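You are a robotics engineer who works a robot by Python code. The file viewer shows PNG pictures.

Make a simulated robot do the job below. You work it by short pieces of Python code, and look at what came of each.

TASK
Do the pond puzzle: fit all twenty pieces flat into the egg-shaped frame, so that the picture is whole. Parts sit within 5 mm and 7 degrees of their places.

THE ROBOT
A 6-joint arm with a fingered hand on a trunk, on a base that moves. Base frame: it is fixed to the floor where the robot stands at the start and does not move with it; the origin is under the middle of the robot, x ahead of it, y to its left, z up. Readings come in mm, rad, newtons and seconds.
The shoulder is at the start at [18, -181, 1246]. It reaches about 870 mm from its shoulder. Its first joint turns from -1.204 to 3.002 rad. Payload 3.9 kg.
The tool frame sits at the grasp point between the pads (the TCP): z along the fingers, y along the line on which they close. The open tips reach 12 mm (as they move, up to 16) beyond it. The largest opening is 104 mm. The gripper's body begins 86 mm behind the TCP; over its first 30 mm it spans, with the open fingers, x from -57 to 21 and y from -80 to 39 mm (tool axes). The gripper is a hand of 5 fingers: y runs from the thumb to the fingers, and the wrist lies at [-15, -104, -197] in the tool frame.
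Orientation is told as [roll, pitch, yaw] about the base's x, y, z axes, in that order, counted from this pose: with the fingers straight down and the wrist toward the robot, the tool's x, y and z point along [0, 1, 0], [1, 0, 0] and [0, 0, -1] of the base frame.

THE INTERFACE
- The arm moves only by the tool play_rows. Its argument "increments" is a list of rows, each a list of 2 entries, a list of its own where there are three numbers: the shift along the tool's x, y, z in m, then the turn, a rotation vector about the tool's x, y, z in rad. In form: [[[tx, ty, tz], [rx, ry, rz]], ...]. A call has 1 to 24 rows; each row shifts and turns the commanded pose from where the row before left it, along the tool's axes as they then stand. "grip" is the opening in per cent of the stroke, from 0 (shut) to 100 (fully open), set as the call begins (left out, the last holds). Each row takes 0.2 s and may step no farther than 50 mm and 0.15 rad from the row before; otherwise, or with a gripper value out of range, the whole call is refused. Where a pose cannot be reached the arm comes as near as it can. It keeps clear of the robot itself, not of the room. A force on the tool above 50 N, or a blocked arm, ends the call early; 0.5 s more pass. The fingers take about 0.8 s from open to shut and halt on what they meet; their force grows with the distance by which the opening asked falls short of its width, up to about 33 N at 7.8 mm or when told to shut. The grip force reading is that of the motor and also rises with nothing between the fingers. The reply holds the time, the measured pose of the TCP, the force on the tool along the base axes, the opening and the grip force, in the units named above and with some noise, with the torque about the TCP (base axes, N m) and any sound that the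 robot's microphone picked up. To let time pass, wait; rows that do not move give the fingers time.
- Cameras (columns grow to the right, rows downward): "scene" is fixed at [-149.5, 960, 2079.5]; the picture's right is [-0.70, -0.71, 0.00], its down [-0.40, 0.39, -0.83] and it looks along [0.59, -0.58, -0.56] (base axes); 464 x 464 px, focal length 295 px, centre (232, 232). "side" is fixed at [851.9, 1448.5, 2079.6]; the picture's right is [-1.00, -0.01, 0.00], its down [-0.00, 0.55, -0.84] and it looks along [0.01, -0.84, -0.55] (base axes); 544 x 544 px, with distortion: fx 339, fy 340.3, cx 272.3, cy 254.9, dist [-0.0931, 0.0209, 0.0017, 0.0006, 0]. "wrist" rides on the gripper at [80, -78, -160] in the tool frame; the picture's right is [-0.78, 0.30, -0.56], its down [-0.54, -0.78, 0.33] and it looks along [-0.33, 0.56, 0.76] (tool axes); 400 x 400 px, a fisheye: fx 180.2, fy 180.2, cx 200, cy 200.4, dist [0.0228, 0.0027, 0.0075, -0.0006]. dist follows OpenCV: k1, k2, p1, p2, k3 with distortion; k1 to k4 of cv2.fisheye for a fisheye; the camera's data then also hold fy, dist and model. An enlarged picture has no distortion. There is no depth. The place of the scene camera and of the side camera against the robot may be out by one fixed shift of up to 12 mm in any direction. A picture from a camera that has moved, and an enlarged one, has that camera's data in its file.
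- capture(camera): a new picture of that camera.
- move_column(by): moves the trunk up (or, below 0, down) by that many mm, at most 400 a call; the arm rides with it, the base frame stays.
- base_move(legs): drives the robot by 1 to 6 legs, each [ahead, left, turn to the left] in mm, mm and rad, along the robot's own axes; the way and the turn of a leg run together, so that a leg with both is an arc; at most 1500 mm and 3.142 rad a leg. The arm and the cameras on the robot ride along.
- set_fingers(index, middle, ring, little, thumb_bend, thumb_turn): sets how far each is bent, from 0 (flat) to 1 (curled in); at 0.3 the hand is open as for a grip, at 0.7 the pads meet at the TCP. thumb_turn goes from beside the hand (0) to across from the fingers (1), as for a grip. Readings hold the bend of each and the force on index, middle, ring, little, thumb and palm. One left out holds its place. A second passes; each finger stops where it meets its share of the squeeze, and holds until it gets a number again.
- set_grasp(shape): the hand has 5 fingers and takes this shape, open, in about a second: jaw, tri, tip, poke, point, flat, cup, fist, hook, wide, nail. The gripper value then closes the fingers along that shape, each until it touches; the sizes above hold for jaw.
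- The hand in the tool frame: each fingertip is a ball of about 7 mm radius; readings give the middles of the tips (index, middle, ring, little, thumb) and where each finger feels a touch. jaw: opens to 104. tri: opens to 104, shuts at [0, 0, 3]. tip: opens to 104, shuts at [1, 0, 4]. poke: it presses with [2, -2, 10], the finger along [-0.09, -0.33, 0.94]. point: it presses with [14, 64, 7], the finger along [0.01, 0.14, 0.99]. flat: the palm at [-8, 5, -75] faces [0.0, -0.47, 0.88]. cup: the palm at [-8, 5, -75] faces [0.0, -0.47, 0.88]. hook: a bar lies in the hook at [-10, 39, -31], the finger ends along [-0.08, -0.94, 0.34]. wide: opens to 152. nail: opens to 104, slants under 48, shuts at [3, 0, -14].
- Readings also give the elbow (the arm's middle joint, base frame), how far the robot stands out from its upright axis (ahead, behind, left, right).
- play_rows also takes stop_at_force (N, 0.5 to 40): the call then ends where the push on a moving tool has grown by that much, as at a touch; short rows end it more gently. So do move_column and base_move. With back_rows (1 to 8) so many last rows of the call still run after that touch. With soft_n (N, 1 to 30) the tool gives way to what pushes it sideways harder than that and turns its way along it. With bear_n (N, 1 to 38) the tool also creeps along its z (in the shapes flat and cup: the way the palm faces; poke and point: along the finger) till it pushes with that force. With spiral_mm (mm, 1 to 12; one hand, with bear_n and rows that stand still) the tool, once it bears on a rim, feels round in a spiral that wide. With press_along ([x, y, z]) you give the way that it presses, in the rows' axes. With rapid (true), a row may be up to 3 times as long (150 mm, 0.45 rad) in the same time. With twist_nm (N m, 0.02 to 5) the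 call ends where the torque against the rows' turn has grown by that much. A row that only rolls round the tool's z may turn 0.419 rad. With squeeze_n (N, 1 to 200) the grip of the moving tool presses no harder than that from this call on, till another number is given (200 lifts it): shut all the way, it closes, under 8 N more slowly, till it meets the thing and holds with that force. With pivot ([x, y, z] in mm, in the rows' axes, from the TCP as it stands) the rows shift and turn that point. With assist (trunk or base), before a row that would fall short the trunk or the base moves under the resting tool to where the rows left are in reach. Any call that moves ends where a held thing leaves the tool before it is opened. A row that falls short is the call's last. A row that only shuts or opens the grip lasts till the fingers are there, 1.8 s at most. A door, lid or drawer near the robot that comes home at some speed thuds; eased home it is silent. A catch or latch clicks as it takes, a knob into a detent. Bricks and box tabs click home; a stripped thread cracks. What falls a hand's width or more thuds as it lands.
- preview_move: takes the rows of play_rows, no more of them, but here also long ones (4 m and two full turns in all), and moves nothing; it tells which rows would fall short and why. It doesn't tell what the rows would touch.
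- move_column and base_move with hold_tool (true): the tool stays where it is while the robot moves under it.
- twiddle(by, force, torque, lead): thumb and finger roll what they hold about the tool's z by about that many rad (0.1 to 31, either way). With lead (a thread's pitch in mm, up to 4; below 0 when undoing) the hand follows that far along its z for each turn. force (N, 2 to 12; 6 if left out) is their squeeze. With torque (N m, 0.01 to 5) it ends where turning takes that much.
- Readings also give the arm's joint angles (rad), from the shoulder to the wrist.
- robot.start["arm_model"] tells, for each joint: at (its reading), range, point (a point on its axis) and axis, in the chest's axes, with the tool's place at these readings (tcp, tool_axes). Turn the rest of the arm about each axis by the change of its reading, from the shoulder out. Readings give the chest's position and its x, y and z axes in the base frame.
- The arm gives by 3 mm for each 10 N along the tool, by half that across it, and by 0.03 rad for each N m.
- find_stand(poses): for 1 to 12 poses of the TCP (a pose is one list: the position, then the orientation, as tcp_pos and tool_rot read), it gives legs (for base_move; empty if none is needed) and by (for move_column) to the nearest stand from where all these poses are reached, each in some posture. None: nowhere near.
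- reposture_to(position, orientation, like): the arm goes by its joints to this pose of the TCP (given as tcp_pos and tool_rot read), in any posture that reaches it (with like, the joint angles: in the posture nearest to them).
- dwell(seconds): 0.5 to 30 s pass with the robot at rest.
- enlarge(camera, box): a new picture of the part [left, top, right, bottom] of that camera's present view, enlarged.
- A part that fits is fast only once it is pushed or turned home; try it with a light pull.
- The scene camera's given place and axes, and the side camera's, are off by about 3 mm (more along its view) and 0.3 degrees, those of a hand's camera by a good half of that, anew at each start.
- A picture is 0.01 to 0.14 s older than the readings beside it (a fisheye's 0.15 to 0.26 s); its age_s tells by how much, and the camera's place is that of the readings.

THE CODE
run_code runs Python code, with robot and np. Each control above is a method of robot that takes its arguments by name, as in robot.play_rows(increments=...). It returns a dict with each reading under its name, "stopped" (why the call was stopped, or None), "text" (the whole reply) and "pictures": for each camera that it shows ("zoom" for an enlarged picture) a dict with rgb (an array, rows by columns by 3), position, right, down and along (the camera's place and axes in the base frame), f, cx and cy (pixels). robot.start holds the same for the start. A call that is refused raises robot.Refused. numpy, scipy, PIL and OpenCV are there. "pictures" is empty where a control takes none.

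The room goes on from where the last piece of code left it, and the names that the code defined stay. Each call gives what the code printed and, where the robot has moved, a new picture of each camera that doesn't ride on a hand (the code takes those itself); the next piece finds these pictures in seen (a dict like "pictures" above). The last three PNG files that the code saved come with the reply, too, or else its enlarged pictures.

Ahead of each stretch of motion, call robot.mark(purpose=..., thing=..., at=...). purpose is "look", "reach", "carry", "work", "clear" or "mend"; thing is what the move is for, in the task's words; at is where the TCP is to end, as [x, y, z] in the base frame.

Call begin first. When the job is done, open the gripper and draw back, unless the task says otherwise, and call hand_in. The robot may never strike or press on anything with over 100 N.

Request:
begin()

```text
The code runs in /workdir/runs/start0.
time: 0.0
tcp_pos: [385.7, -227.5, 938.0]
tool_rot: [0.003, 0.004, 0.001]
contact_force: [0.5, 0.1, 0.5]
moment: [-0.01, 0.01, 0.02]
opening: 103.4
grip_force: 0.1
shape: jaw
bend: [0.3, 0.3, 0.3, 0.3, 0.3, 0.97]
finger forces: [0.0, 0.0, 0.0, 0.0, 0.0, 0.0]
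fingertips: [[5.8, 57.9, 3.1], [-11.3, 58.9, 4.0], [-28.3, 58.9, -0.5], [-42.9, 56.5, -19.3], [-0.2, -59.0, 2.4]]
joint angles: [-0.819, 2.25, 0.0, 2.431, 0.08, -0.815, 2.194]
elbow: [195.3, -439.0, 1362.5]
trunk travel left (down, up): [-350.0, 107.0]
robot x, y, heading: [0.6, 2.6, -0.003]
stands out: [462.0, 284.0, 284.0, 524.0]
chest position: [-20.1, -4.2, 1246.8]
chest axes: [[0.9995, 0.0001, -0.0324], [0.0, 1.0, 0.0031], [0.0324, -0.0031, 0.9995]]
at 0 s; pictures: scene, side
```

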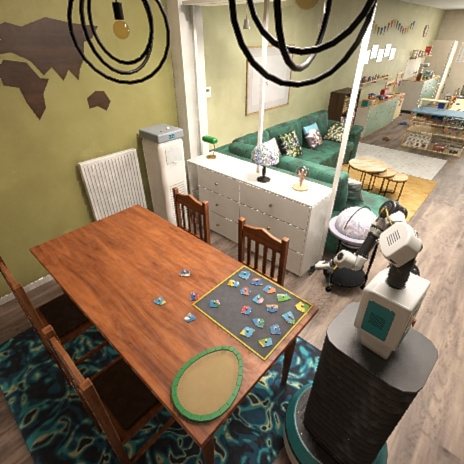

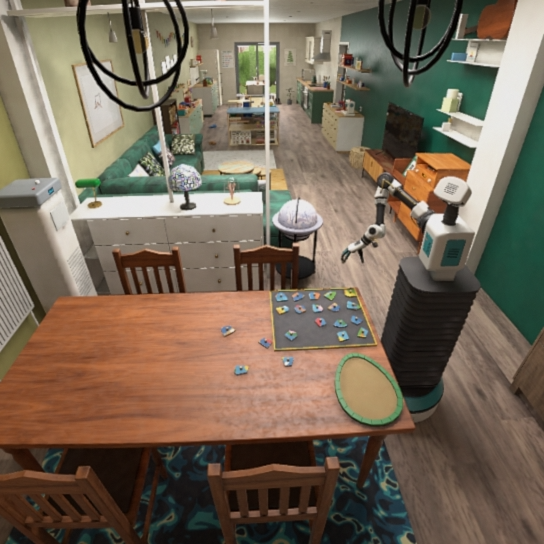

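```python
import pprint
print(robot.start.keys())
print(robot.start['text'] if 'text' in robot.start else '')
pprint.pprint(robot.start['arm_model'])
for k,v in robot.start['pictures'].items():
    print(k,{a:b for a,b in v.items() if a!='rgb'})
r=robot.enlarge(camera='side',box=[262,270,382,390]); print(r['text']); print({a:b for a,b in r['pictures']['zoom'].items() if a!='rgb'}, r['pictures']['zoom']['rgb'].shape)
r=robot.enlarge(camera='side',box=[320,340,415,435])
r=robot.enlarge(camera='scene',box=[185,250,325,390])
```

```text
dict_keys(['stopped', 'text', 'time', 'tcp_pos', 'tool_rot', 'contact_force', 'moment', 'opening', 'grip_force', 'shape', 'bend', 'finger forces', 'fingertips', 'joint angles', 'elbow', 'trunk travel left (down, up)', 'robot x, y, heading', 'stands out', 'chest position', 'chest axes', 'pictures', 'arm_model'])
time: 0.0
tcp_pos: [385.7, -227.5, 938.0]
tool_rot: [0.003, 0.004, 0.001]
contact_force: [0.5, 0.1, 0.5]
moment: [-0.01, 0.01, 0.02]
opening: 103.4
grip_force: 0.1
shape: jaw
bend: [0.3, 0.3, 0.3, 0.3, 0.3, 0.97]
finger forces: [0.0, 0.0, 0.0, 0.0, 0.0, 0.0]
fingertips: [[5.8, 57.9, 3.1], [-11.3, 58.9, 4.0], [-28.3, 58.9, -0.5], [-42.9, 56.5, -19.3], [-0.2, -59.0, 2.4]]
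joint angles: [-0.819, 2.25, 0.0, 2.431, 0.08, -0.815, 2.194]
elbow: [195.3, -439.0, 1362.5]
trunk travel left (down, up): [-350.0, 107.0]
robot x, y, heading: [0.6, 2.6, -0.003]
stands out: [462.0, 284.0, 284.0, 524.0]
chest position: [-20.1, -4.2, 1246.8]
chest axes: [[0.9995, 0.0001, -0.0324], [0.0, 1.0, 0.0031], [0.0324, -0.0031, 0.9995]]
{'at': [-0.81873, 2.24973, 0.0, 2.43107, 0.08063, -0.81542, 2.19423],
 'axis': [[-0.0001, -1.0, 0.0031],
          [-0.6836, 0.0024, 0.7298],
          [0.0, 0.0, 0.0],
          [0.568, 0.6296, 0.53],
          [0.0986, 0.5873, -0.8033],
          [0.632, 0.5866, 0.5064],
          [0.6271, -0.0033, -0.7789]],
 'point': [[39.1, -107.7, 1.4],
           [39.0, -177.4, 1.6],
           [84.5, -254.5, 44.5],
           [211.1, -434.6, 122.7],
           [245.1, -392.8, 36.7],
           [304.4, -235.6, -97.6],
           [338.9, -235.7, -140.4]],
 'range': [[-1.15192, 2.96706],
           [-0.40143, 2.56563],
           [0.0, 0.0],
           [0.03491, 2.51327],
           [-2.86234, 2.86234],
           [-2.00713, 2.00713],
           [-3.00197, 3.00197]],
 'slides': [False, False, False, False, False, False, False],
 'tcp': [415.1, -221.4, -291.5],
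 'tool_axes': [[-0.0005, 1.0, -0.0046],
               [0.9995, 0.0007, 0.0321],
               [0.0321, -0.0046, -0.9995]]}
scene {'position': array([-149.5,  960. , 2079.5]), 'right': array([-0.6993, -0.7148,  0.    ]), 'down': array([-0.3985,  0.3899, -0.8302]), 'along': array([ 0.5934, -0.5806, -0.5575]), 'f': 295.0, 'cx': 232.0, 'cy': 232.0, 'age_s': 0.097}
wrist {'position': array([ 308.9, -145.9, 1100.2]), 'right': array([ 0.2973, -0.7768,  0.5552]), 'down': array([-0.7768, -0.5349, -0.3324]), 'along': array([ 0.5551, -0.3324, -0.7625]), 'f': 180.2, 'cx': 200.0, 'cy': 200.4, 'fy': 180.2, 'dist': array([ 0.0228,  0.0027,  0.0075, -0.0006]), 'model': 'fisheye', 'age_s': 0.154}
side {'position': array([ 851.9, 1448.5, 2079.6]), 'right': array([-1.    , -0.0074,  0.    ]), 'down': array([-0.004 ,  0.5467, -0.8373]), 'along': array([ 0.0062, -0.8373, -0.5467]), 'f': 339.0, 'cx': 272.3, 'cy': 254.9, 'fy': 340.3, 'dist': array([-0.0931,  0.0209,  0.0017,  0.0006,  0.    ]), 'model': 'radial', 'age_s': 0.095}
4.44 times; it has an f, cx and cy of its own
{'position': array([ 851.9, 1448.5, 2079.6]), 'right': array([-1.    , -0.0074,  0.    ]), 'down': array([-0.004 ,  0.5467, -0.8373]), 'along': array([ 0.0062, -0.8373, -0.5467]), 'f': 1505.0, 'cx': 46.2, 'cy': -66.7, 'age_s': 0.095} (544, 544, 3)
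at 0 s; pictures: 002_zoom.png, 003_zoom.png, 004_zoom.png
```

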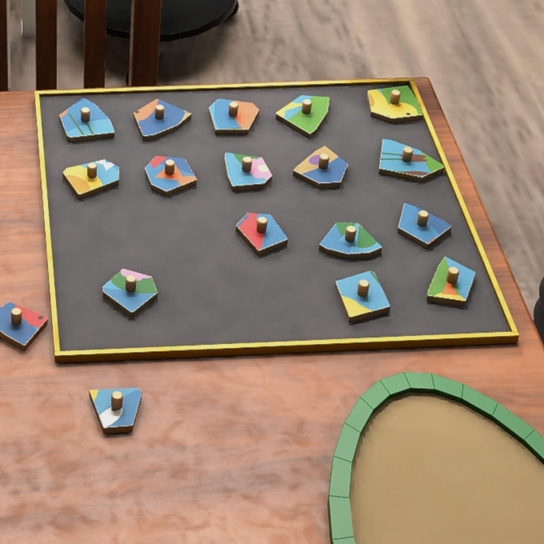

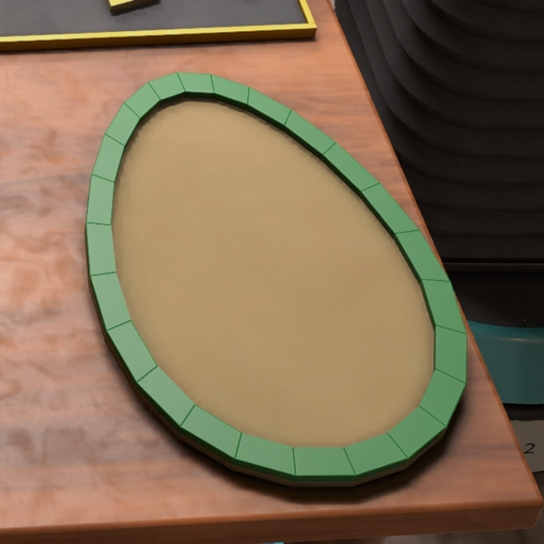

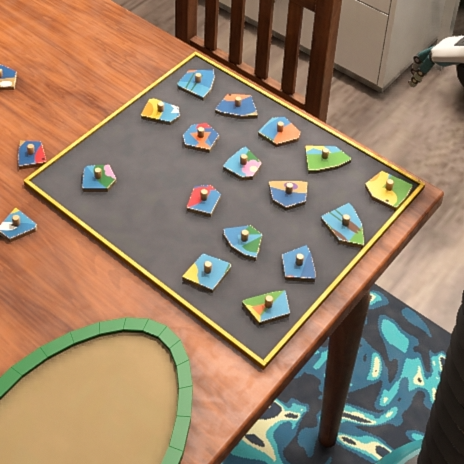

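```python
import cv2, pickle, os
from PIL import Image
np.set_printoptions(precision=2, suppress=True, linewidth=160)
def zoom(cam, cx, cy, half=None, n=1):
    if half is None: half = {'side':45,'scene':38,'wrist':33}[cam]
    ims=[]
    for i in range(n):
        r=robot.enlarge(camera=cam, box=[int(cx-half),int(cy-half),int(cx+half),int(cy+half)])
        p=r['pictures']['zoom']; ims.append(p['rgb'].astype(np.float32))
    p=dict(p); p['rgb']=np.mean(ims,0); p['cam']=cam
    return p
def proj(p,X):
    X=np.asarray(X,float); d=X-p['position']
    x=d@p['right']; y=d@p['down']; z=d@p['along']
    return np.stack([p['cx']+p['f']*x/z, p['cy']+p.get('fy',p['f'])*y/z],-1)
def ray(p,uv):
    uv=np.asarray(uv,float)
    x=(uv[...,0]-p['cx'])/p['f']; y=(uv[...,1]-p['cy'])/p.get('fy',p['f'])
    return x[...,None]*p['right']+y[...,None]*p['down']+p['along']
def onz(p,uv,z):
    d=ray(p,uv); t=(z-p['position'][2])/d[...,2]
    return p['position']+t[...,None]*d
def save(name,im):
    Image.fromarray(np.clip(im,0,255).astype(np.uint8)).save(name)
Z={}
Z['side']=[zoom('side',cx,cy,n=4) for cx,cy in [(305,320),(345,320),(255,350),(372,388),(300,360)]]
Z['scene']=[zoom('scene',cx,cy,n=4) for cx,cy in [(240,300),(280,305),(262,332),(178,295),(210,375),(205,392)]]
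for k in Z:
    for p in Z[k]: print(k,p['f'],p['cx'],p['cy'],p['rgb'].shape)
save('a.png',np.hstack([Z['side'][0]['rgb'],Z['side'][1]['rgb']]))
save('b.png',np.hstack([Z['side'][2]['rgb'],Z['side'][3]['rgb']]))
save('c.png',np.vstack([np.hstack([p['rgb'] for p in Z['scene'][:3]]),np.hstack([p['rgb'] for p in Z['scene'][3:]])]))
```

```text
side 2023.2 73.9 -119.3 (544, 544, 3)
side 1998.5 -163.5 -116.4 (544, 544, 3)
side 2006.6 376.5 -296.0 (544, 544, 3)
side 1925.9 -311.6 -502.4 (544, 544, 3)
side 1994.4 105.7 -353.4 (544, 544, 3)
scene 1800.9 183.2 -183.2 (464, 464, 3)
scene 1800.9 -61.1 -213.7 (464, 464, 3)
scene 1800.9 48.8 -378.5 (464, 464, 3)
scene 1800.9 561.7 -152.6 (464, 464, 3)
scene 1800.9 366.3 -641.1 (464, 464, 3)
scene 1800.9 396.8 -744.8 (464, 464, 3)
at 0 s; pictures: a.png, b.png, c.png
```

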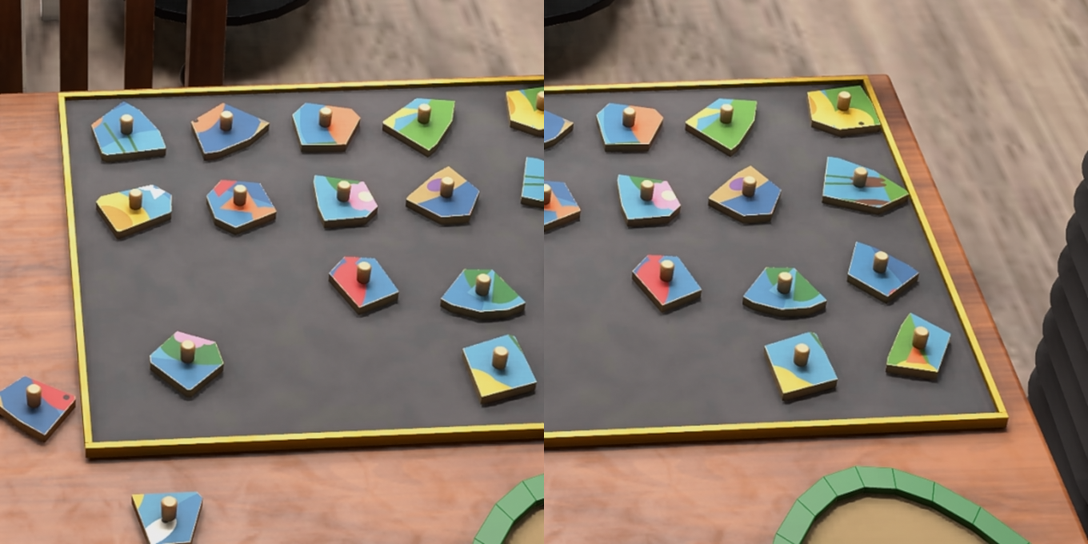

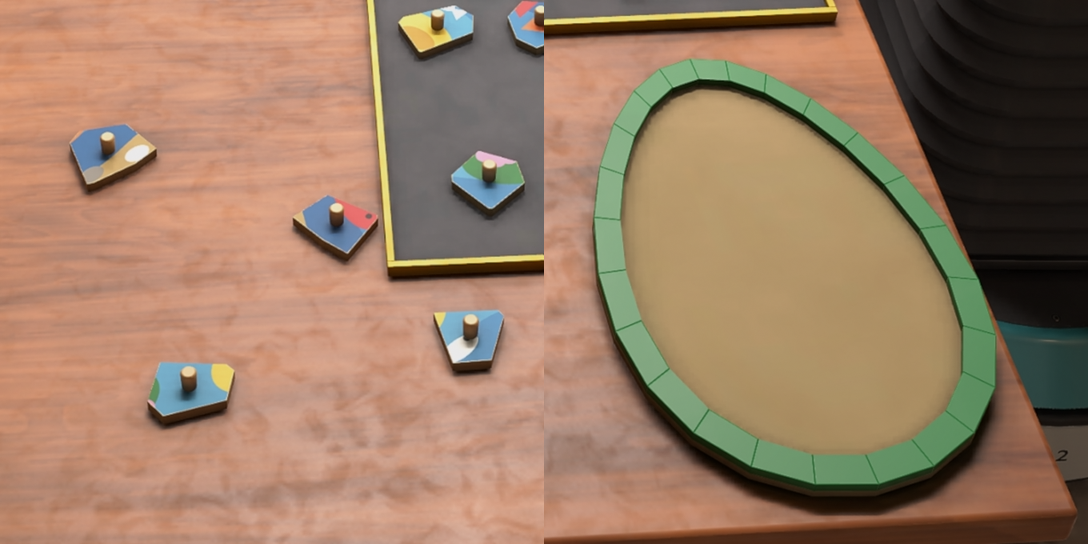

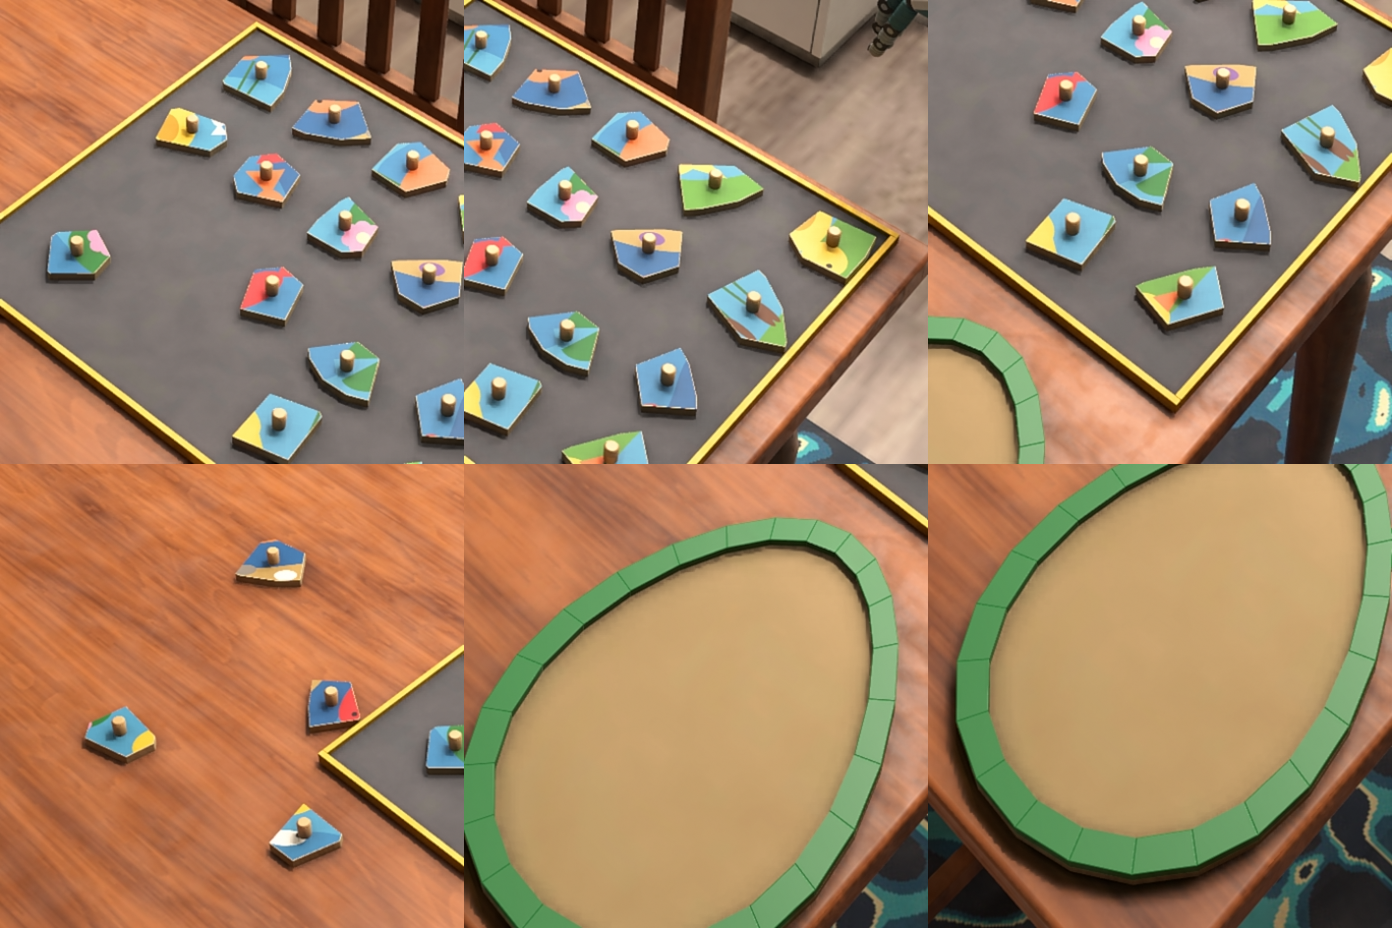

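```python
def mosaic(cam, centers, f=2400., n=4):
    ps=[zoom(cam,cx,cy,n=n) for cx,cy in centers]
    # bounds
    lo=np.array([1e9,1e9]); hi=-lo
    for p in ps:
        h,w=p['rgb'].shape[:2]
        a=(np.array([0,0])-[p['cx'],p['cy']])/p['f']*f; b=(np.array([w,h])-[p['cx'],p['cy']])/p['f']*f
        lo=np.minimum(lo,a); hi=np.maximum(hi,b)
    lo=np.floor(lo); W,H=np.ceil(hi-lo).astype(int)
    acc=np.zeros((H,W,3),np.float32); ws=np.zeros((H,W),np.float32)
    for p in ps:
        h,w=p['rgb'].shape[:2]
        s=f/p['f']
        M=np.array([[s,0,-p['cx']*s-lo[0]],[0,s,-p['cy']*s-lo[1]]])
        wt=np.minimum.outer(np.minimum(np.arange(h),h-1-np.arange(h)),np.minimum(np.arange(w),w-1-np.arange(w))).astype(np.float32)
        wt=np.clip(wt-2,0,40)/40
        wi=cv2.warpAffine(wt,M,(W,H)); im=cv2.warpAffine(p['rgb'],M,(W,H),flags=cv2.INTER_CUBIC)
        acc+=im*wi[...,None]; ws+=wi
    q={k:ps[0][k] for k in ['position','right','down','along']}
    q.update(f=f,cx=-lo[0],cy=-lo[1],rgb=acc/np.maximum(ws,1e-6)[...,None],cam=cam)
    return q
SIDE_C=[(x,y) for x in (250,305,360) for y in (315,365)]+[(372,388),(380,400),(335,320)]
SCENE_C=[(240,300),(280,305),(262,332),(178,295),(210,375),(205,392),(215,325),(240,350),(200,280)]
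M0={'side':mosaic('side',SIDE_C),'scene':mosaic('scene',SCENE_C)}
save('a.png',M0['side']['rgb']); save('b.png',M0['scene']['rgb'])
print(M0['side']['rgb'].shape,M0['scene']['rgb'].shape)
w=robot.capture(camera='wrist'); print(w['text'])
save('c.png',cv2.resize(w['pictures']['wrist']['rgb'],(800,800),interpolation=cv2.INTER_CUBIC))
```

```text
(1297, 1624, 3) (1530, 1449, 3)
taken
at 0 s; pictures: a.png, b.png, c.png
```

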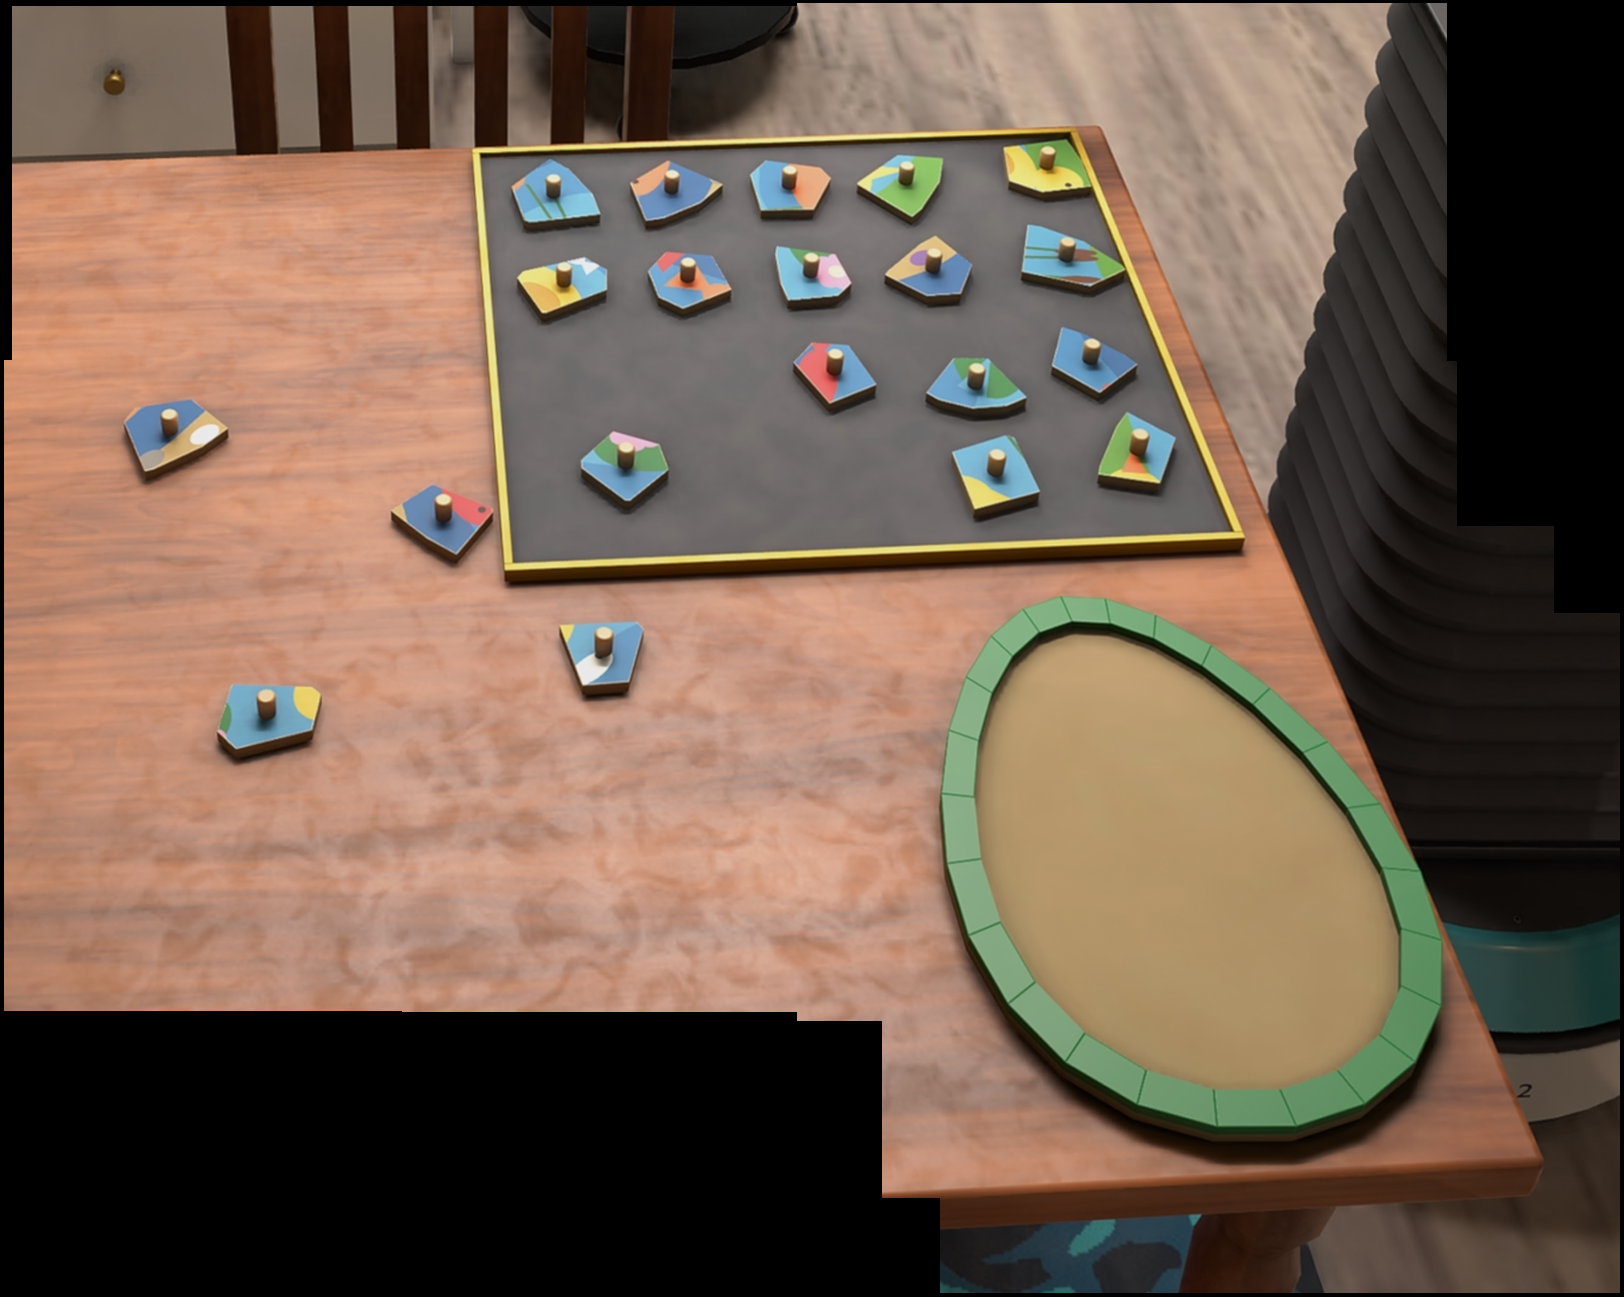

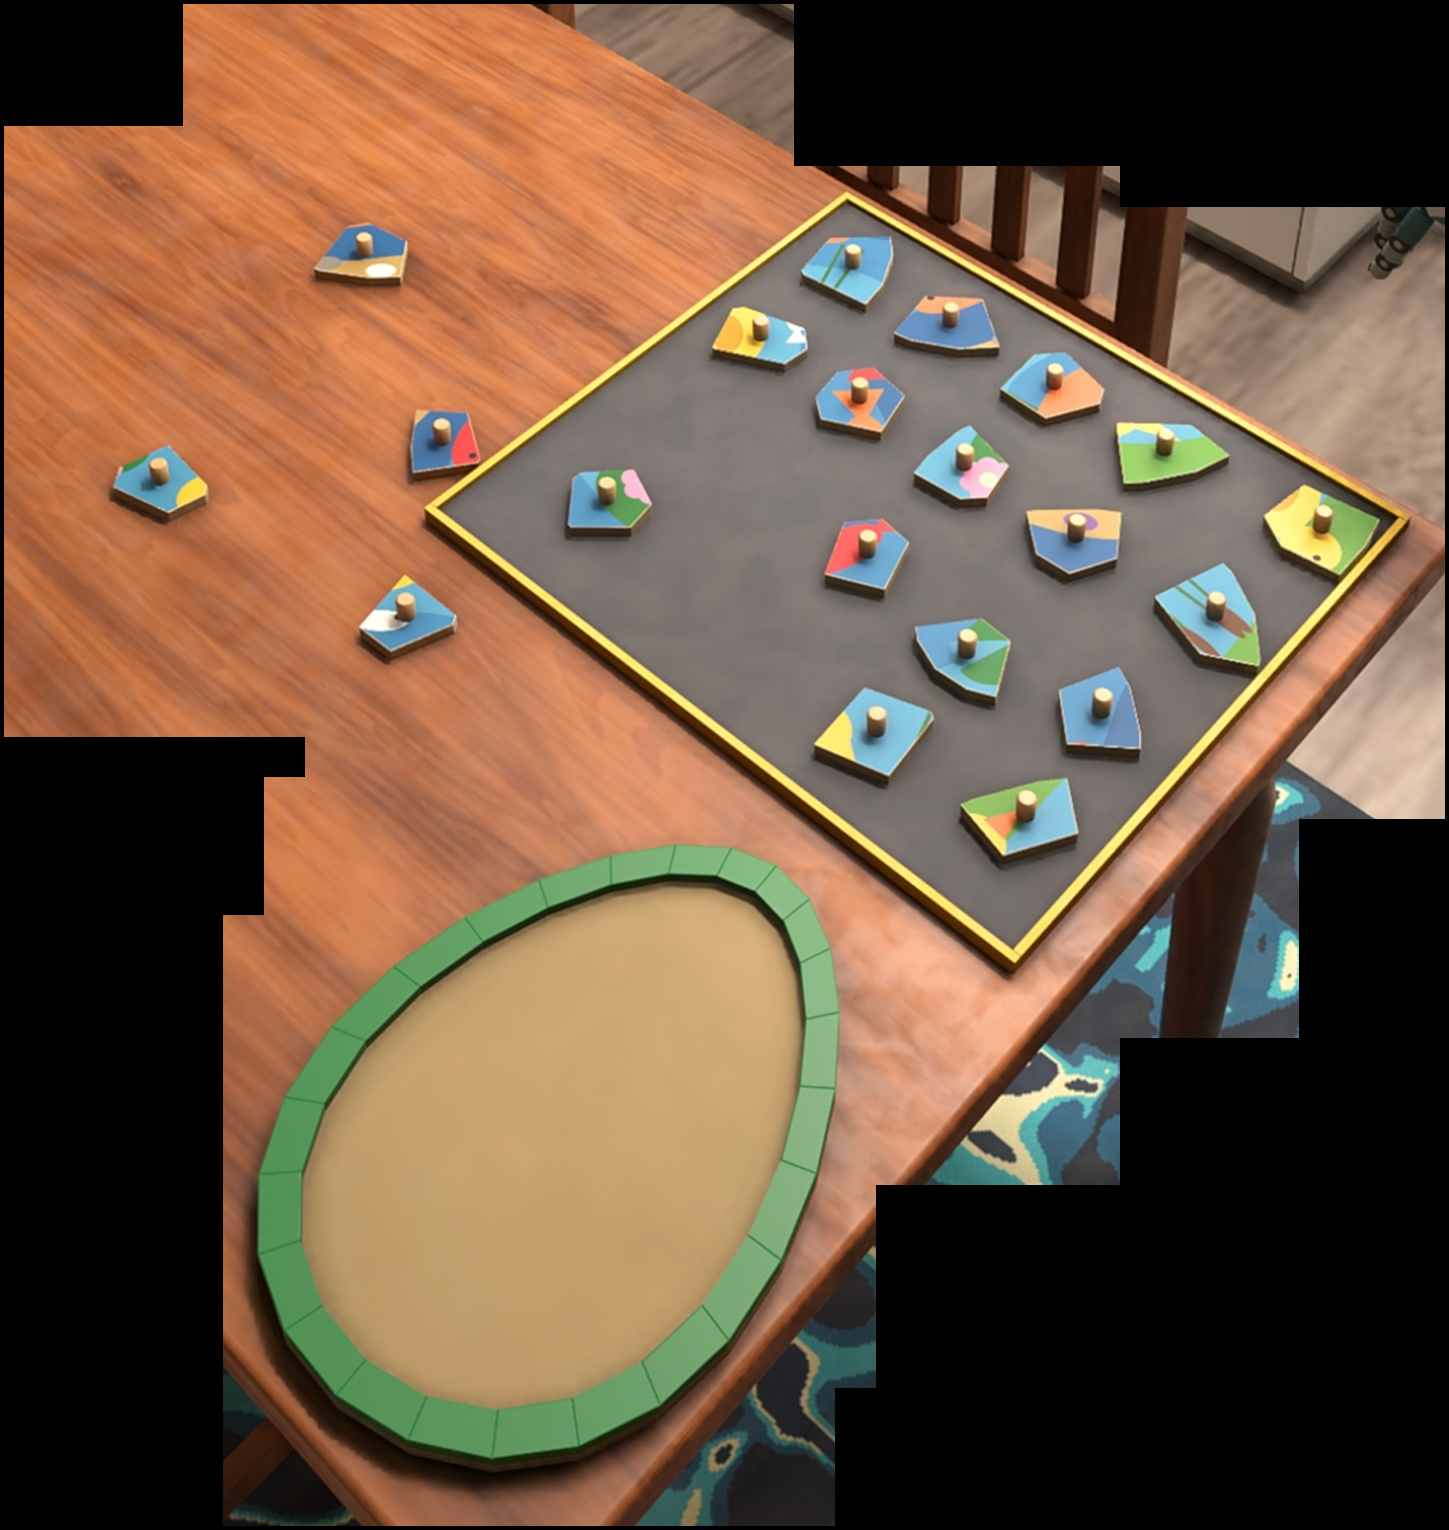

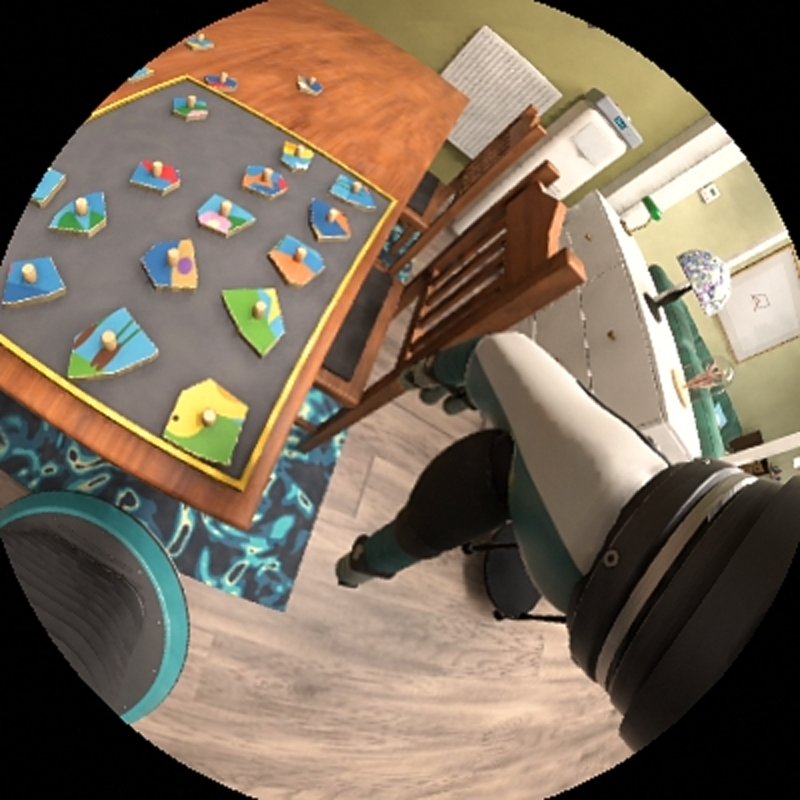

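```python
ks=np.array([(553,179),(671,175),(789,171),(906,167),(1047,151),(563,268),(688,263),(811,258),(934,253),(1067,243),(834,354),(976,369),(1092,344),(626,448),(997,455),(1139,435),(169,415),(443,501),(603,634),(266,697)],float)
kc=np.array([(853,249),(950,307),(1054,369),(1165,435),(1323,511),(760,320),(859,382),(965,449),(1076,519),(1215,597),(867,535),(967,635),(1102,694),(606,482),(876,712),(1026,797),(364,238),(442,424),(405,598),(158,464)],float)
def tri(ps,uvs):
    A=np.zeros((3,3));b=np.zeros(3);ds=[]
    for p,uv in zip(ps,uvs):
        d=ray(p,np.array(uv,float)); d/=np.linalg.norm(d); P=np.eye(3)-np.outer(d,d); A+=P; b+=P@p['position']; ds.append(P)
    X=np.linalg.solve(A,b)
    return X,[np.linalg.norm(P@(X-p['position'])) for P,p in zip(ds,ps)]
for i in range(20):
    X,e=tri([M0['side'],M0['scene']],[ks[i],kc[i]]); print(i,X,np.round(e,2))
rows=[]
for nm,kk in (('side',ks),('scene',kc)):
    t=[]
    for i in range(20):
        c=cv2.getRectSubPix(M0[nm]['rgb'],(40,40),(kk[i][0],kk[i][1]+5)); t.append(cv2.resize(c,(160,160),interpolation=cv2.INTER_CUBIC))
    rows+= [np.hstack(t[:10]),np.hstack(t[10:])]
save('a.png',np.vstack(rows))
```

```text
0 [813.71 -95.39 799.61] [6.41 6.41]
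1 [ 715.58 -100.23  800.25] [6.24 6.24]
2 [ 617.04 -105.75  800.32] [6.05 6.05]
3 [ 518.73 -112.15  799.62] [5.81 5.81]
4 [ 397.35 -132.93  800.22] [5.56 5.56]
5 [807.46  14.18 799.98] [6.44 6.44]
6 [708.37   9.11 801.33] [6.44 6.44]
7 [610.08   2.26 800.51] [5.98 5.98]
8 [511.92  -2.3  802.2 ] [5.86 5.86]
9 [403.6  -15.92 801.54] [5.98 5.98]
10 [604.12 111.02 801.02] [5.85 5.85]
11 [499.31 126.19 800.95] [5.84 5.84]
12 [407.09  99.99 801.84] [5.64 5.64]
13 [765.54 208.25 801.52] [6.4 6.4]
14 [498.79 214.64 802.37] [5.89 5.89]
15 [391.83 193.45 801.09] [5.56 5.56]
16 [1101.51  169.12  792.76] [6.46 6.46]
17 [896.99 251.88 793.35] [6.69 6.69]
18 [787.28 370.12 794.84] [6.45 6.45]
19 [1008.14  421.75  793.82] [6.57 6.57]
at 0 s; pictures: a.png
```

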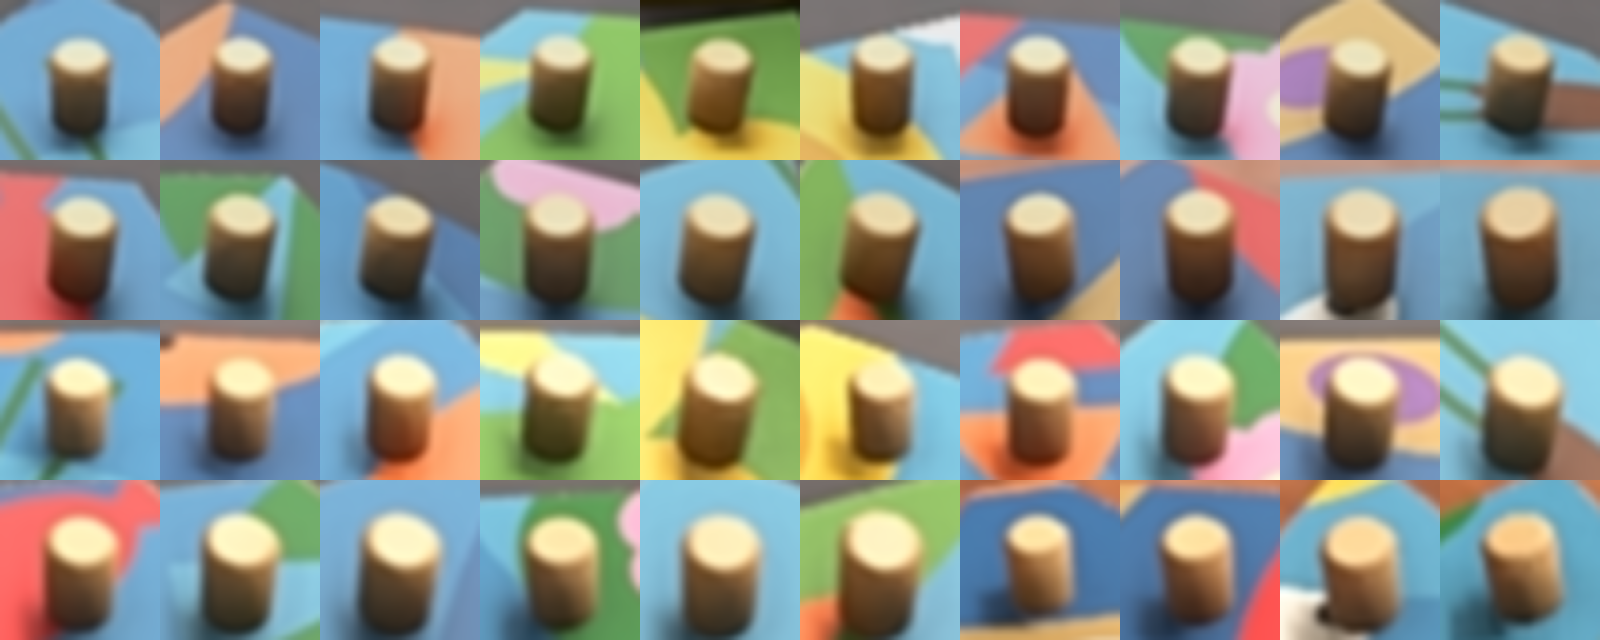

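```python
W0=[zoom('wrist',cx,cy,half=45,n=3) for cx,cy in [(90,190),(120,120),(50,110),(130,60)]]
for p in W0: print({a:b for a,b in p.items() if a!='rgb'},p['rgb'].shape)
save('a.png',np.vstack([np.hstack([p['rgb'] for p in W0[:2]]),np.hstack([p['rgb'] for p in W0[2:]])]))
```

```text
{'position': array([ 308.9, -145.9, 1100.2]), 'right': array([ 0.3 , -0.78,  0.56]), 'down': array([-0.78, -0.53, -0.33]), 'along': array([ 0.56, -0.33, -0.76]), 'f': 505.0, 'cx': 590.0, 'cy': 240.9, 'age_s': 0.154, 'cam': 'wrist'} (400, 400, 3)
{'position': array([ 308.9, -145.9, 1100.2]), 'right': array([ 0.3 , -0.78,  0.56]), 'down': array([-0.78, -0.53, -0.33]), 'along': array([ 0.56, -0.33, -0.76]), 'f': 499.5, 'cx': 498.9, 'cy': 500.2, 'age_s': 0.154, 'cam': 'wrist'} (400, 400, 3)
{'position': array([ 308.9, -145.9, 1100.2]), 'right': array([ 0.3 , -0.78,  0.56]), 'down': array([-0.78, -0.53, -0.33]), 'along': array([ 0.56, -0.33, -0.76]), 'f': 215.5, 'cx': 461.9, 'cy': 461.9, 'age_s': 0.154, 'cam': 'wrist'} (400, 400, 3)
{'position': array([ 308.9, -145.9, 1100.2]), 'right': array([ 0.3 , -0.78,  0.56]), 'down': array([-0.78, -0.53, -0.33]), 'along': array([ 0.56, -0.33, -0.76]), 'f': 200.8, 'cx': 430.5, 'cy': 430.5, 'age_s': 0.154, 'cam': 'wrist'} (400, 400, 3)
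at 0 s; pictures: a.png
```

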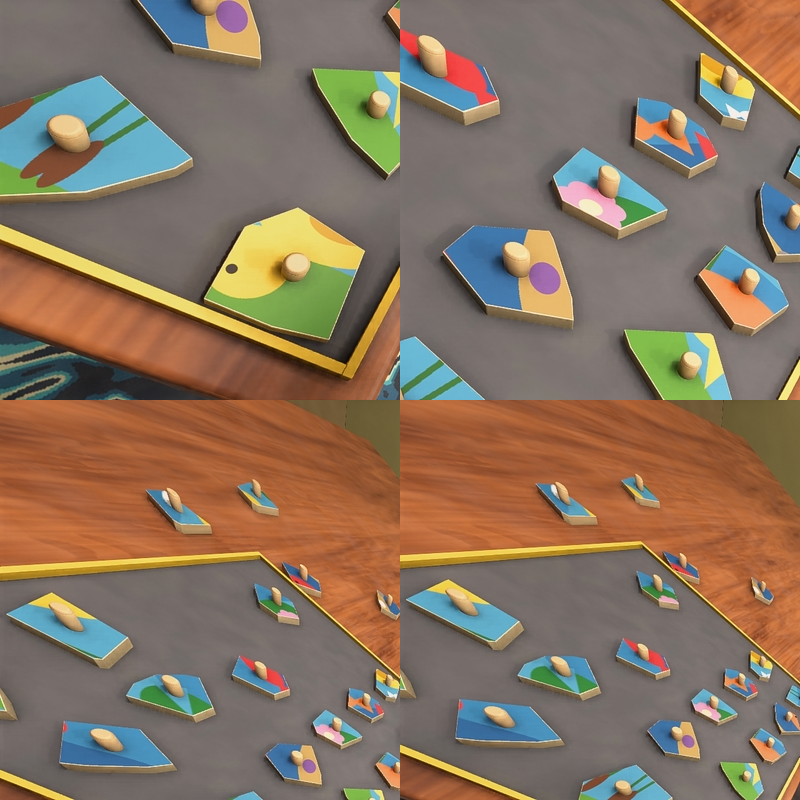

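```python
from scipy.optimize import least_squares, minimize
from scipy.spatial.transform import Rotation as Rot
from scipy import ndimage as ndi
def samp(p,X,img=None):
    uv=proj(p,X); img=p['rgb'] if img is None else img
    sh=uv.shape[:-1]; uv=uv.reshape(-1,2)
    out=np.stack([ndi.map_coordinates(img[...,c],[uv[:,1],uv[:,0]],order=1,mode='constant') for c in range(3)],-1)
    return out.reshape(sh+(3,))
def rect(p,c,z,half,s,ang=0):
    # top view: image right = -y (robot's right), image up = +x
    hx,hy=(half,half) if np.isscalar(half) else half
    u=(np.arange(int(2*hy*s))-hy*s+0.5)/s; v=(np.arange(int(2*hx*s))-hx*s+0.5)/s
    U,V=np.meshgrid(u,v); a=-V; b=-U
    ca,sa=np.cos(ang),np.sin(ang)
    X=np.stack([c[0]+ca*a-sa*b,c[1]+sa*a+ca*b,np.full_like(a,z)],-1)
    uv=proj(p,X).astype(np.float32)
    return cv2.remap(p['rgb'].astype(np.float32),uv[...,0],uv[...,1],cv2.INTER_CUBIC)
def knobtop(p,uv,z,r=5.3):
    # fit disc of radius r at height z : inside uniform bright, edge gradient
    X0=onz(p,np.array(uv,float),z)
    th=np.linspace(0,2*np.pi,48,endpoint=False); cs=np.stack([np.cos(th),np.sin(th),0*th],-1)
    def cost(d):
        c=X0+[d[0],d[1],0]
        a=samp(p,c+cs*(r-1.0)); b=samp(p,c+cs*(r+1.0)); m=samp(p,c+cs*1.5).mean(0)
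        return np.minimum(np.linalg.norm(a-m,axis=1),70).mean()-np.minimum(np.linalg.norm(b-m,axis=1),70).mean()
    best=min(((cost((a,b)),a,b) for a in np.arange(-2,2.1,.5) for b in np.arange(-2,2.1,.5)))
    r_=minimize(cost,best[1:],method='Nelder-Mead',options=dict(xatol=.02,fatol=.01,initial_simplex=np.array(best[1:])+np.array([[0,0],[.4,0],[0,.4]])))
    X=X0+[r_.x[0],r_.x[1],0]
    return proj(p,X),r_.fun
for r in (4.5,5,5.5,6):
    print(r,np.mean([knobtop(M0['side'],ks[i],800,r)[1] for i in range(10,16)]))
ks2=np.array([knobtop(M0['side'],ks[i],800)[0] for i in range(20)])
kc2=np.array([knobtop(M0['scene'],kc[i],800)[0] for i in range(20)])
print(np.hstack([ks2-ks,kc2-kc]))
WM=mosaic('wrist',[(x,y) for x in (40,80,120,160) for y in (70,110,150,190,225)],f=700.,n=2)
print(WM['rgb'].shape)
im=rect(WM,(640,60),800,(330,300),1.6); save('a.png',im)
```

```text
4.5 -59.046393076578774
5 -54.45977973937988
5.5 -38.584859212239586
6 -24.705946286519367
[[ 0.13 -1.33  0.02 -0.6 ]
 [ 0.7  -1.46  1.05 -0.76]
 [ 0.45 -1.93  1.1  -1.08]
 [ 0.58 -2.28  0.98 -1.81]
 [ 0.84 -1.13  0.88 -0.67]
 [ 0.79 -1.95  1.17 -0.79]
 [-0.16 -1.57  0.92 -0.01]
 [ 0.15 -1.23  0.05 -0.84]
 [-0.01 -1.25  1.21 -0.17]
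 [ 0.47 -2.17  1.83  0.02]
 [ 1.12 -1.    0.81  0.2 ]
 [ 0.82 -1.51  0.41 -0.2 ]
 [ 0.16 -1.1   0.94 -0.23]
 [-0.19 -2.    0.46  0.08]
 [ 0.01 -1.38  0.92  0.28]
 [ 1.04 -1.91  0.97 -0.03]
 [-0.29 -1.56 -0.34 -1.4 ]
 [-0.07 -2.29 -0.99 -0.67]
 [ 0.71 -1.95 -0.1   0.38]
 [-0.35 -2.19  0.67 -0.95]]
(1987, 1534, 3)
at 0 s; pictures: a.png
```

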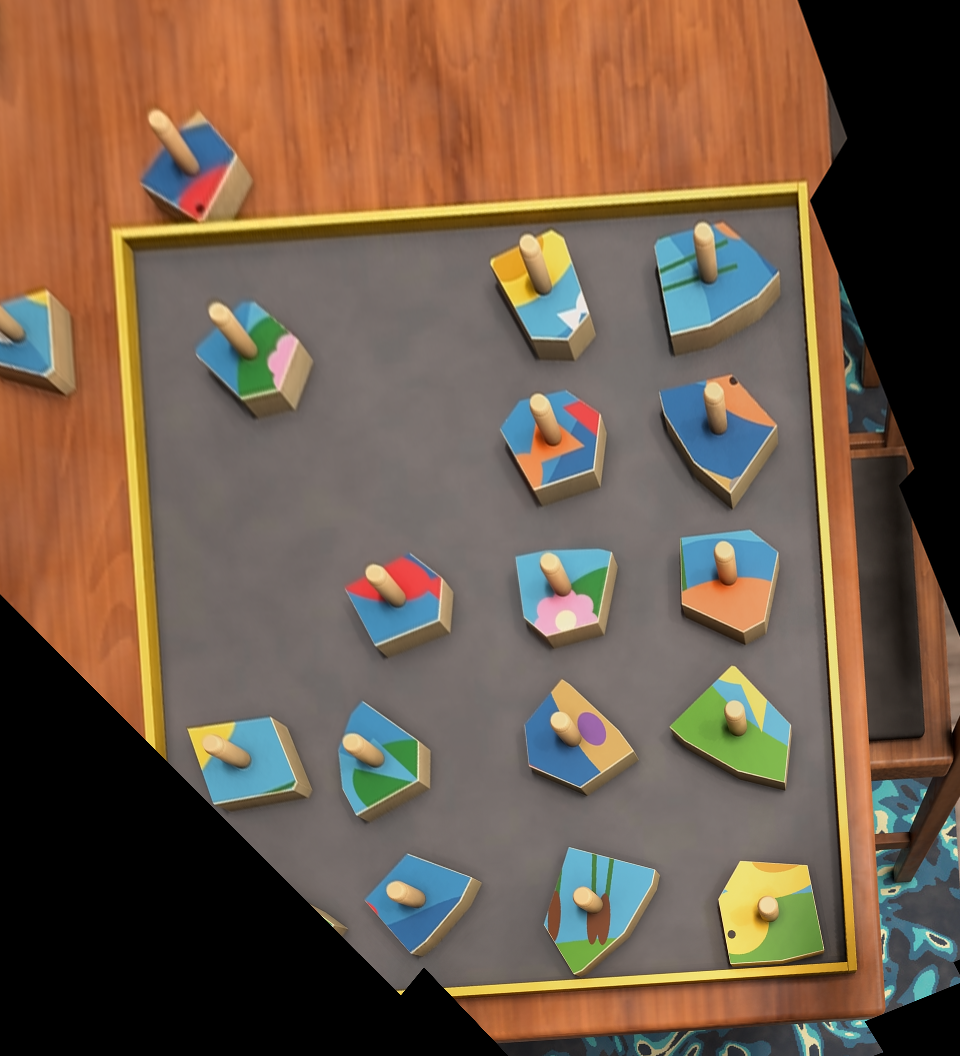

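```python
kwr={0:(703,231),1:(714,391),2:(724,550),3:(736,709),4:(768,906),5:(528,243),6:(540,402),7:(549,562),8:(560,721),9:(582,896),10:(375,573),11:(351,742),12:(396,890),13:(217,311),14:(213,744),17:(157,118)}
kw={i:proj(WM,np.array([640-(v+.5-528)/1.6,60-(u+.5-480)/1.6,800])) for i,(u,v) in kwr.items()}
def adj(p,d):
    q=dict(p); R=Rot.from_rotvec(d[3:6]).as_matrix()
    q['position']=p['position']+d[:3]
    for k in ('right','down','along'): q[k]=R@p[k]
    return q
def ortho(p):
    R=np.stack([p['right'],p['down'],p['along']],1); U,_,Vt=np.linalg.svd(R); R=U@Vt
    p['right'],p['down'],p['along']=R[:,0],R[:,1],R[:,2]
for p in (M0['side'],M0['scene'],WM): ortho(p)
def res(x):
    ds=x[:6]; dc=x[6:12]; dw=x[12:18]; sh=x[18:21]; z=x[21:23]; P=x[23:].reshape(20,2)
    X=np.c_[P,[z[0]]*16+[z[1]]*4]
    s=adj(M0['side'],ds); c=adj(M0['scene'],dc); w=adj(WM,dw)
    r=[(proj(s,X)-ks2).ravel()/.5,(proj(c,X)-kc2).ravel()/.5]
    r.append(np.array([(onz(w,kw[i],X[i,2])-X[i])[:2] for i in kw]).ravel()/.7)
    r+= [(ds[:3]-sh)/3,(dc[:3]-sh)/3,ds[3:]/.004,dc[3:]/.004,dw[:3]/1.7,dw[3:]/.003,sh/7]
    return np.concatenate(r)
x0=np.r_[np.zeros(21),800,793,np.array([tri([M0['side'],M0['scene']],[ks[i],kc[i]])[0][:2] for i in range(20)]).ravel()]
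s=least_squares(res,x0); x=s.x
print('side',x[:3],np.degrees(x[3:6]),'scene',x[6:9],np.degrees(x[9:12]),'wrist',x[12:15],np.degrees(x[15:18]),'sh',x[18:21],'z',x[21:23], s.cost)
r=res(x); print(np.std(r[:40]),np.std(r[40:80]),np.std(r[80:112]))
K=x[23:].reshape(20,2); print(K)
CS,CC,CW=adj(M0['side'],x[:6]),adj(M0['scene'],x[6:12]),adj(WM,x[12:18])
zk=x[21:23]
# find piece top height: best agreement between side and scene
for dz in range(12,26):
    e=[]
    for i in range(20):
        z=zk[int(i>=16)]-dz
        a=rect(CS,K[i],z,26,2); b=rect(CC,K[i],z,26,2)
        a=a-cv2.GaussianBlur(a,(0,0),3); b=b-cv2.GaussianBlur(b,(0,0),3)
        e.append((a*b).sum()/np.sqrt((a*a).sum()*(b*b).sum()))
    print(dz,np.round(np.mean(e),3))
```

```text
side [ 3.4   0.7  -2.93] [-0.05 -0.01  0.01] scene [ 2.55  1.79 -3.35] [0.26 0.05 0.25] wrist [-0.16 -0.07  0.17] [ 0.1   0.17 -0.06] sh [ 2.72  1.14 -2.88] z [803.72 797.6 ] 7.5633234574537065
0.25063128885360814 0.23921266529113194 0.42531051525077973
[[ 815.82  -81.14]
 [ 717.98  -87.38]
 [ 620.26  -93.55]
 [ 522.55 -100.13]
 [ 401.55 -120.37]
 [ 809.05   26.49]
 [ 711.25   20.31]
 [ 613.48   14.27]
 [ 515.72    7.89]
 [ 407.49   -5.86]
 [ 606.69  122.03]
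 [ 502.7   136.7 ]
 [ 411.18  109.61]
 [ 767.96  218.43]
 [ 502.22  223.38]
 [ 395.32  202.79]
 [1101.66  182.29]
 [ 898.47  263.59]
 [ 788.87  379.95]
 [1008.8   431.78]]
12 0.026
13 0.054
14 0.145
15 0.334
16 0.542
17 0.594
18 0.443
19 0.241
20 0.12
21 0.082
22 0.078
23 0.078
24 0.076
25 0.067
at 0 s; pictures: none, as the robot has not moved
```

```python
KH=16.7
ZT=np.array([zk[int(i>=16)]-KH for i in range(20)])
def grid(im,s,half,lab):
    im=np.clip(im,0,255).astype(np.uint8).copy()
    cv2.putText(im,lab,(3,16),cv2.FONT_HERSHEY_SIMPLEX,.6,(255,255,255),2)
    return im
for nm,C,f in (('side',CS,'a.png'),('scene',CC,'b.png')):
    t=[grid(rect(C,K[i],ZT[i],50,3),3,50,str(i)) for i in range(20)]
    save(f,np.vstack([np.hstack(t[j*5:j*5+5]) for j in range(4)]))
```

```text
at 0 s; pictures: a.png, b.png
```

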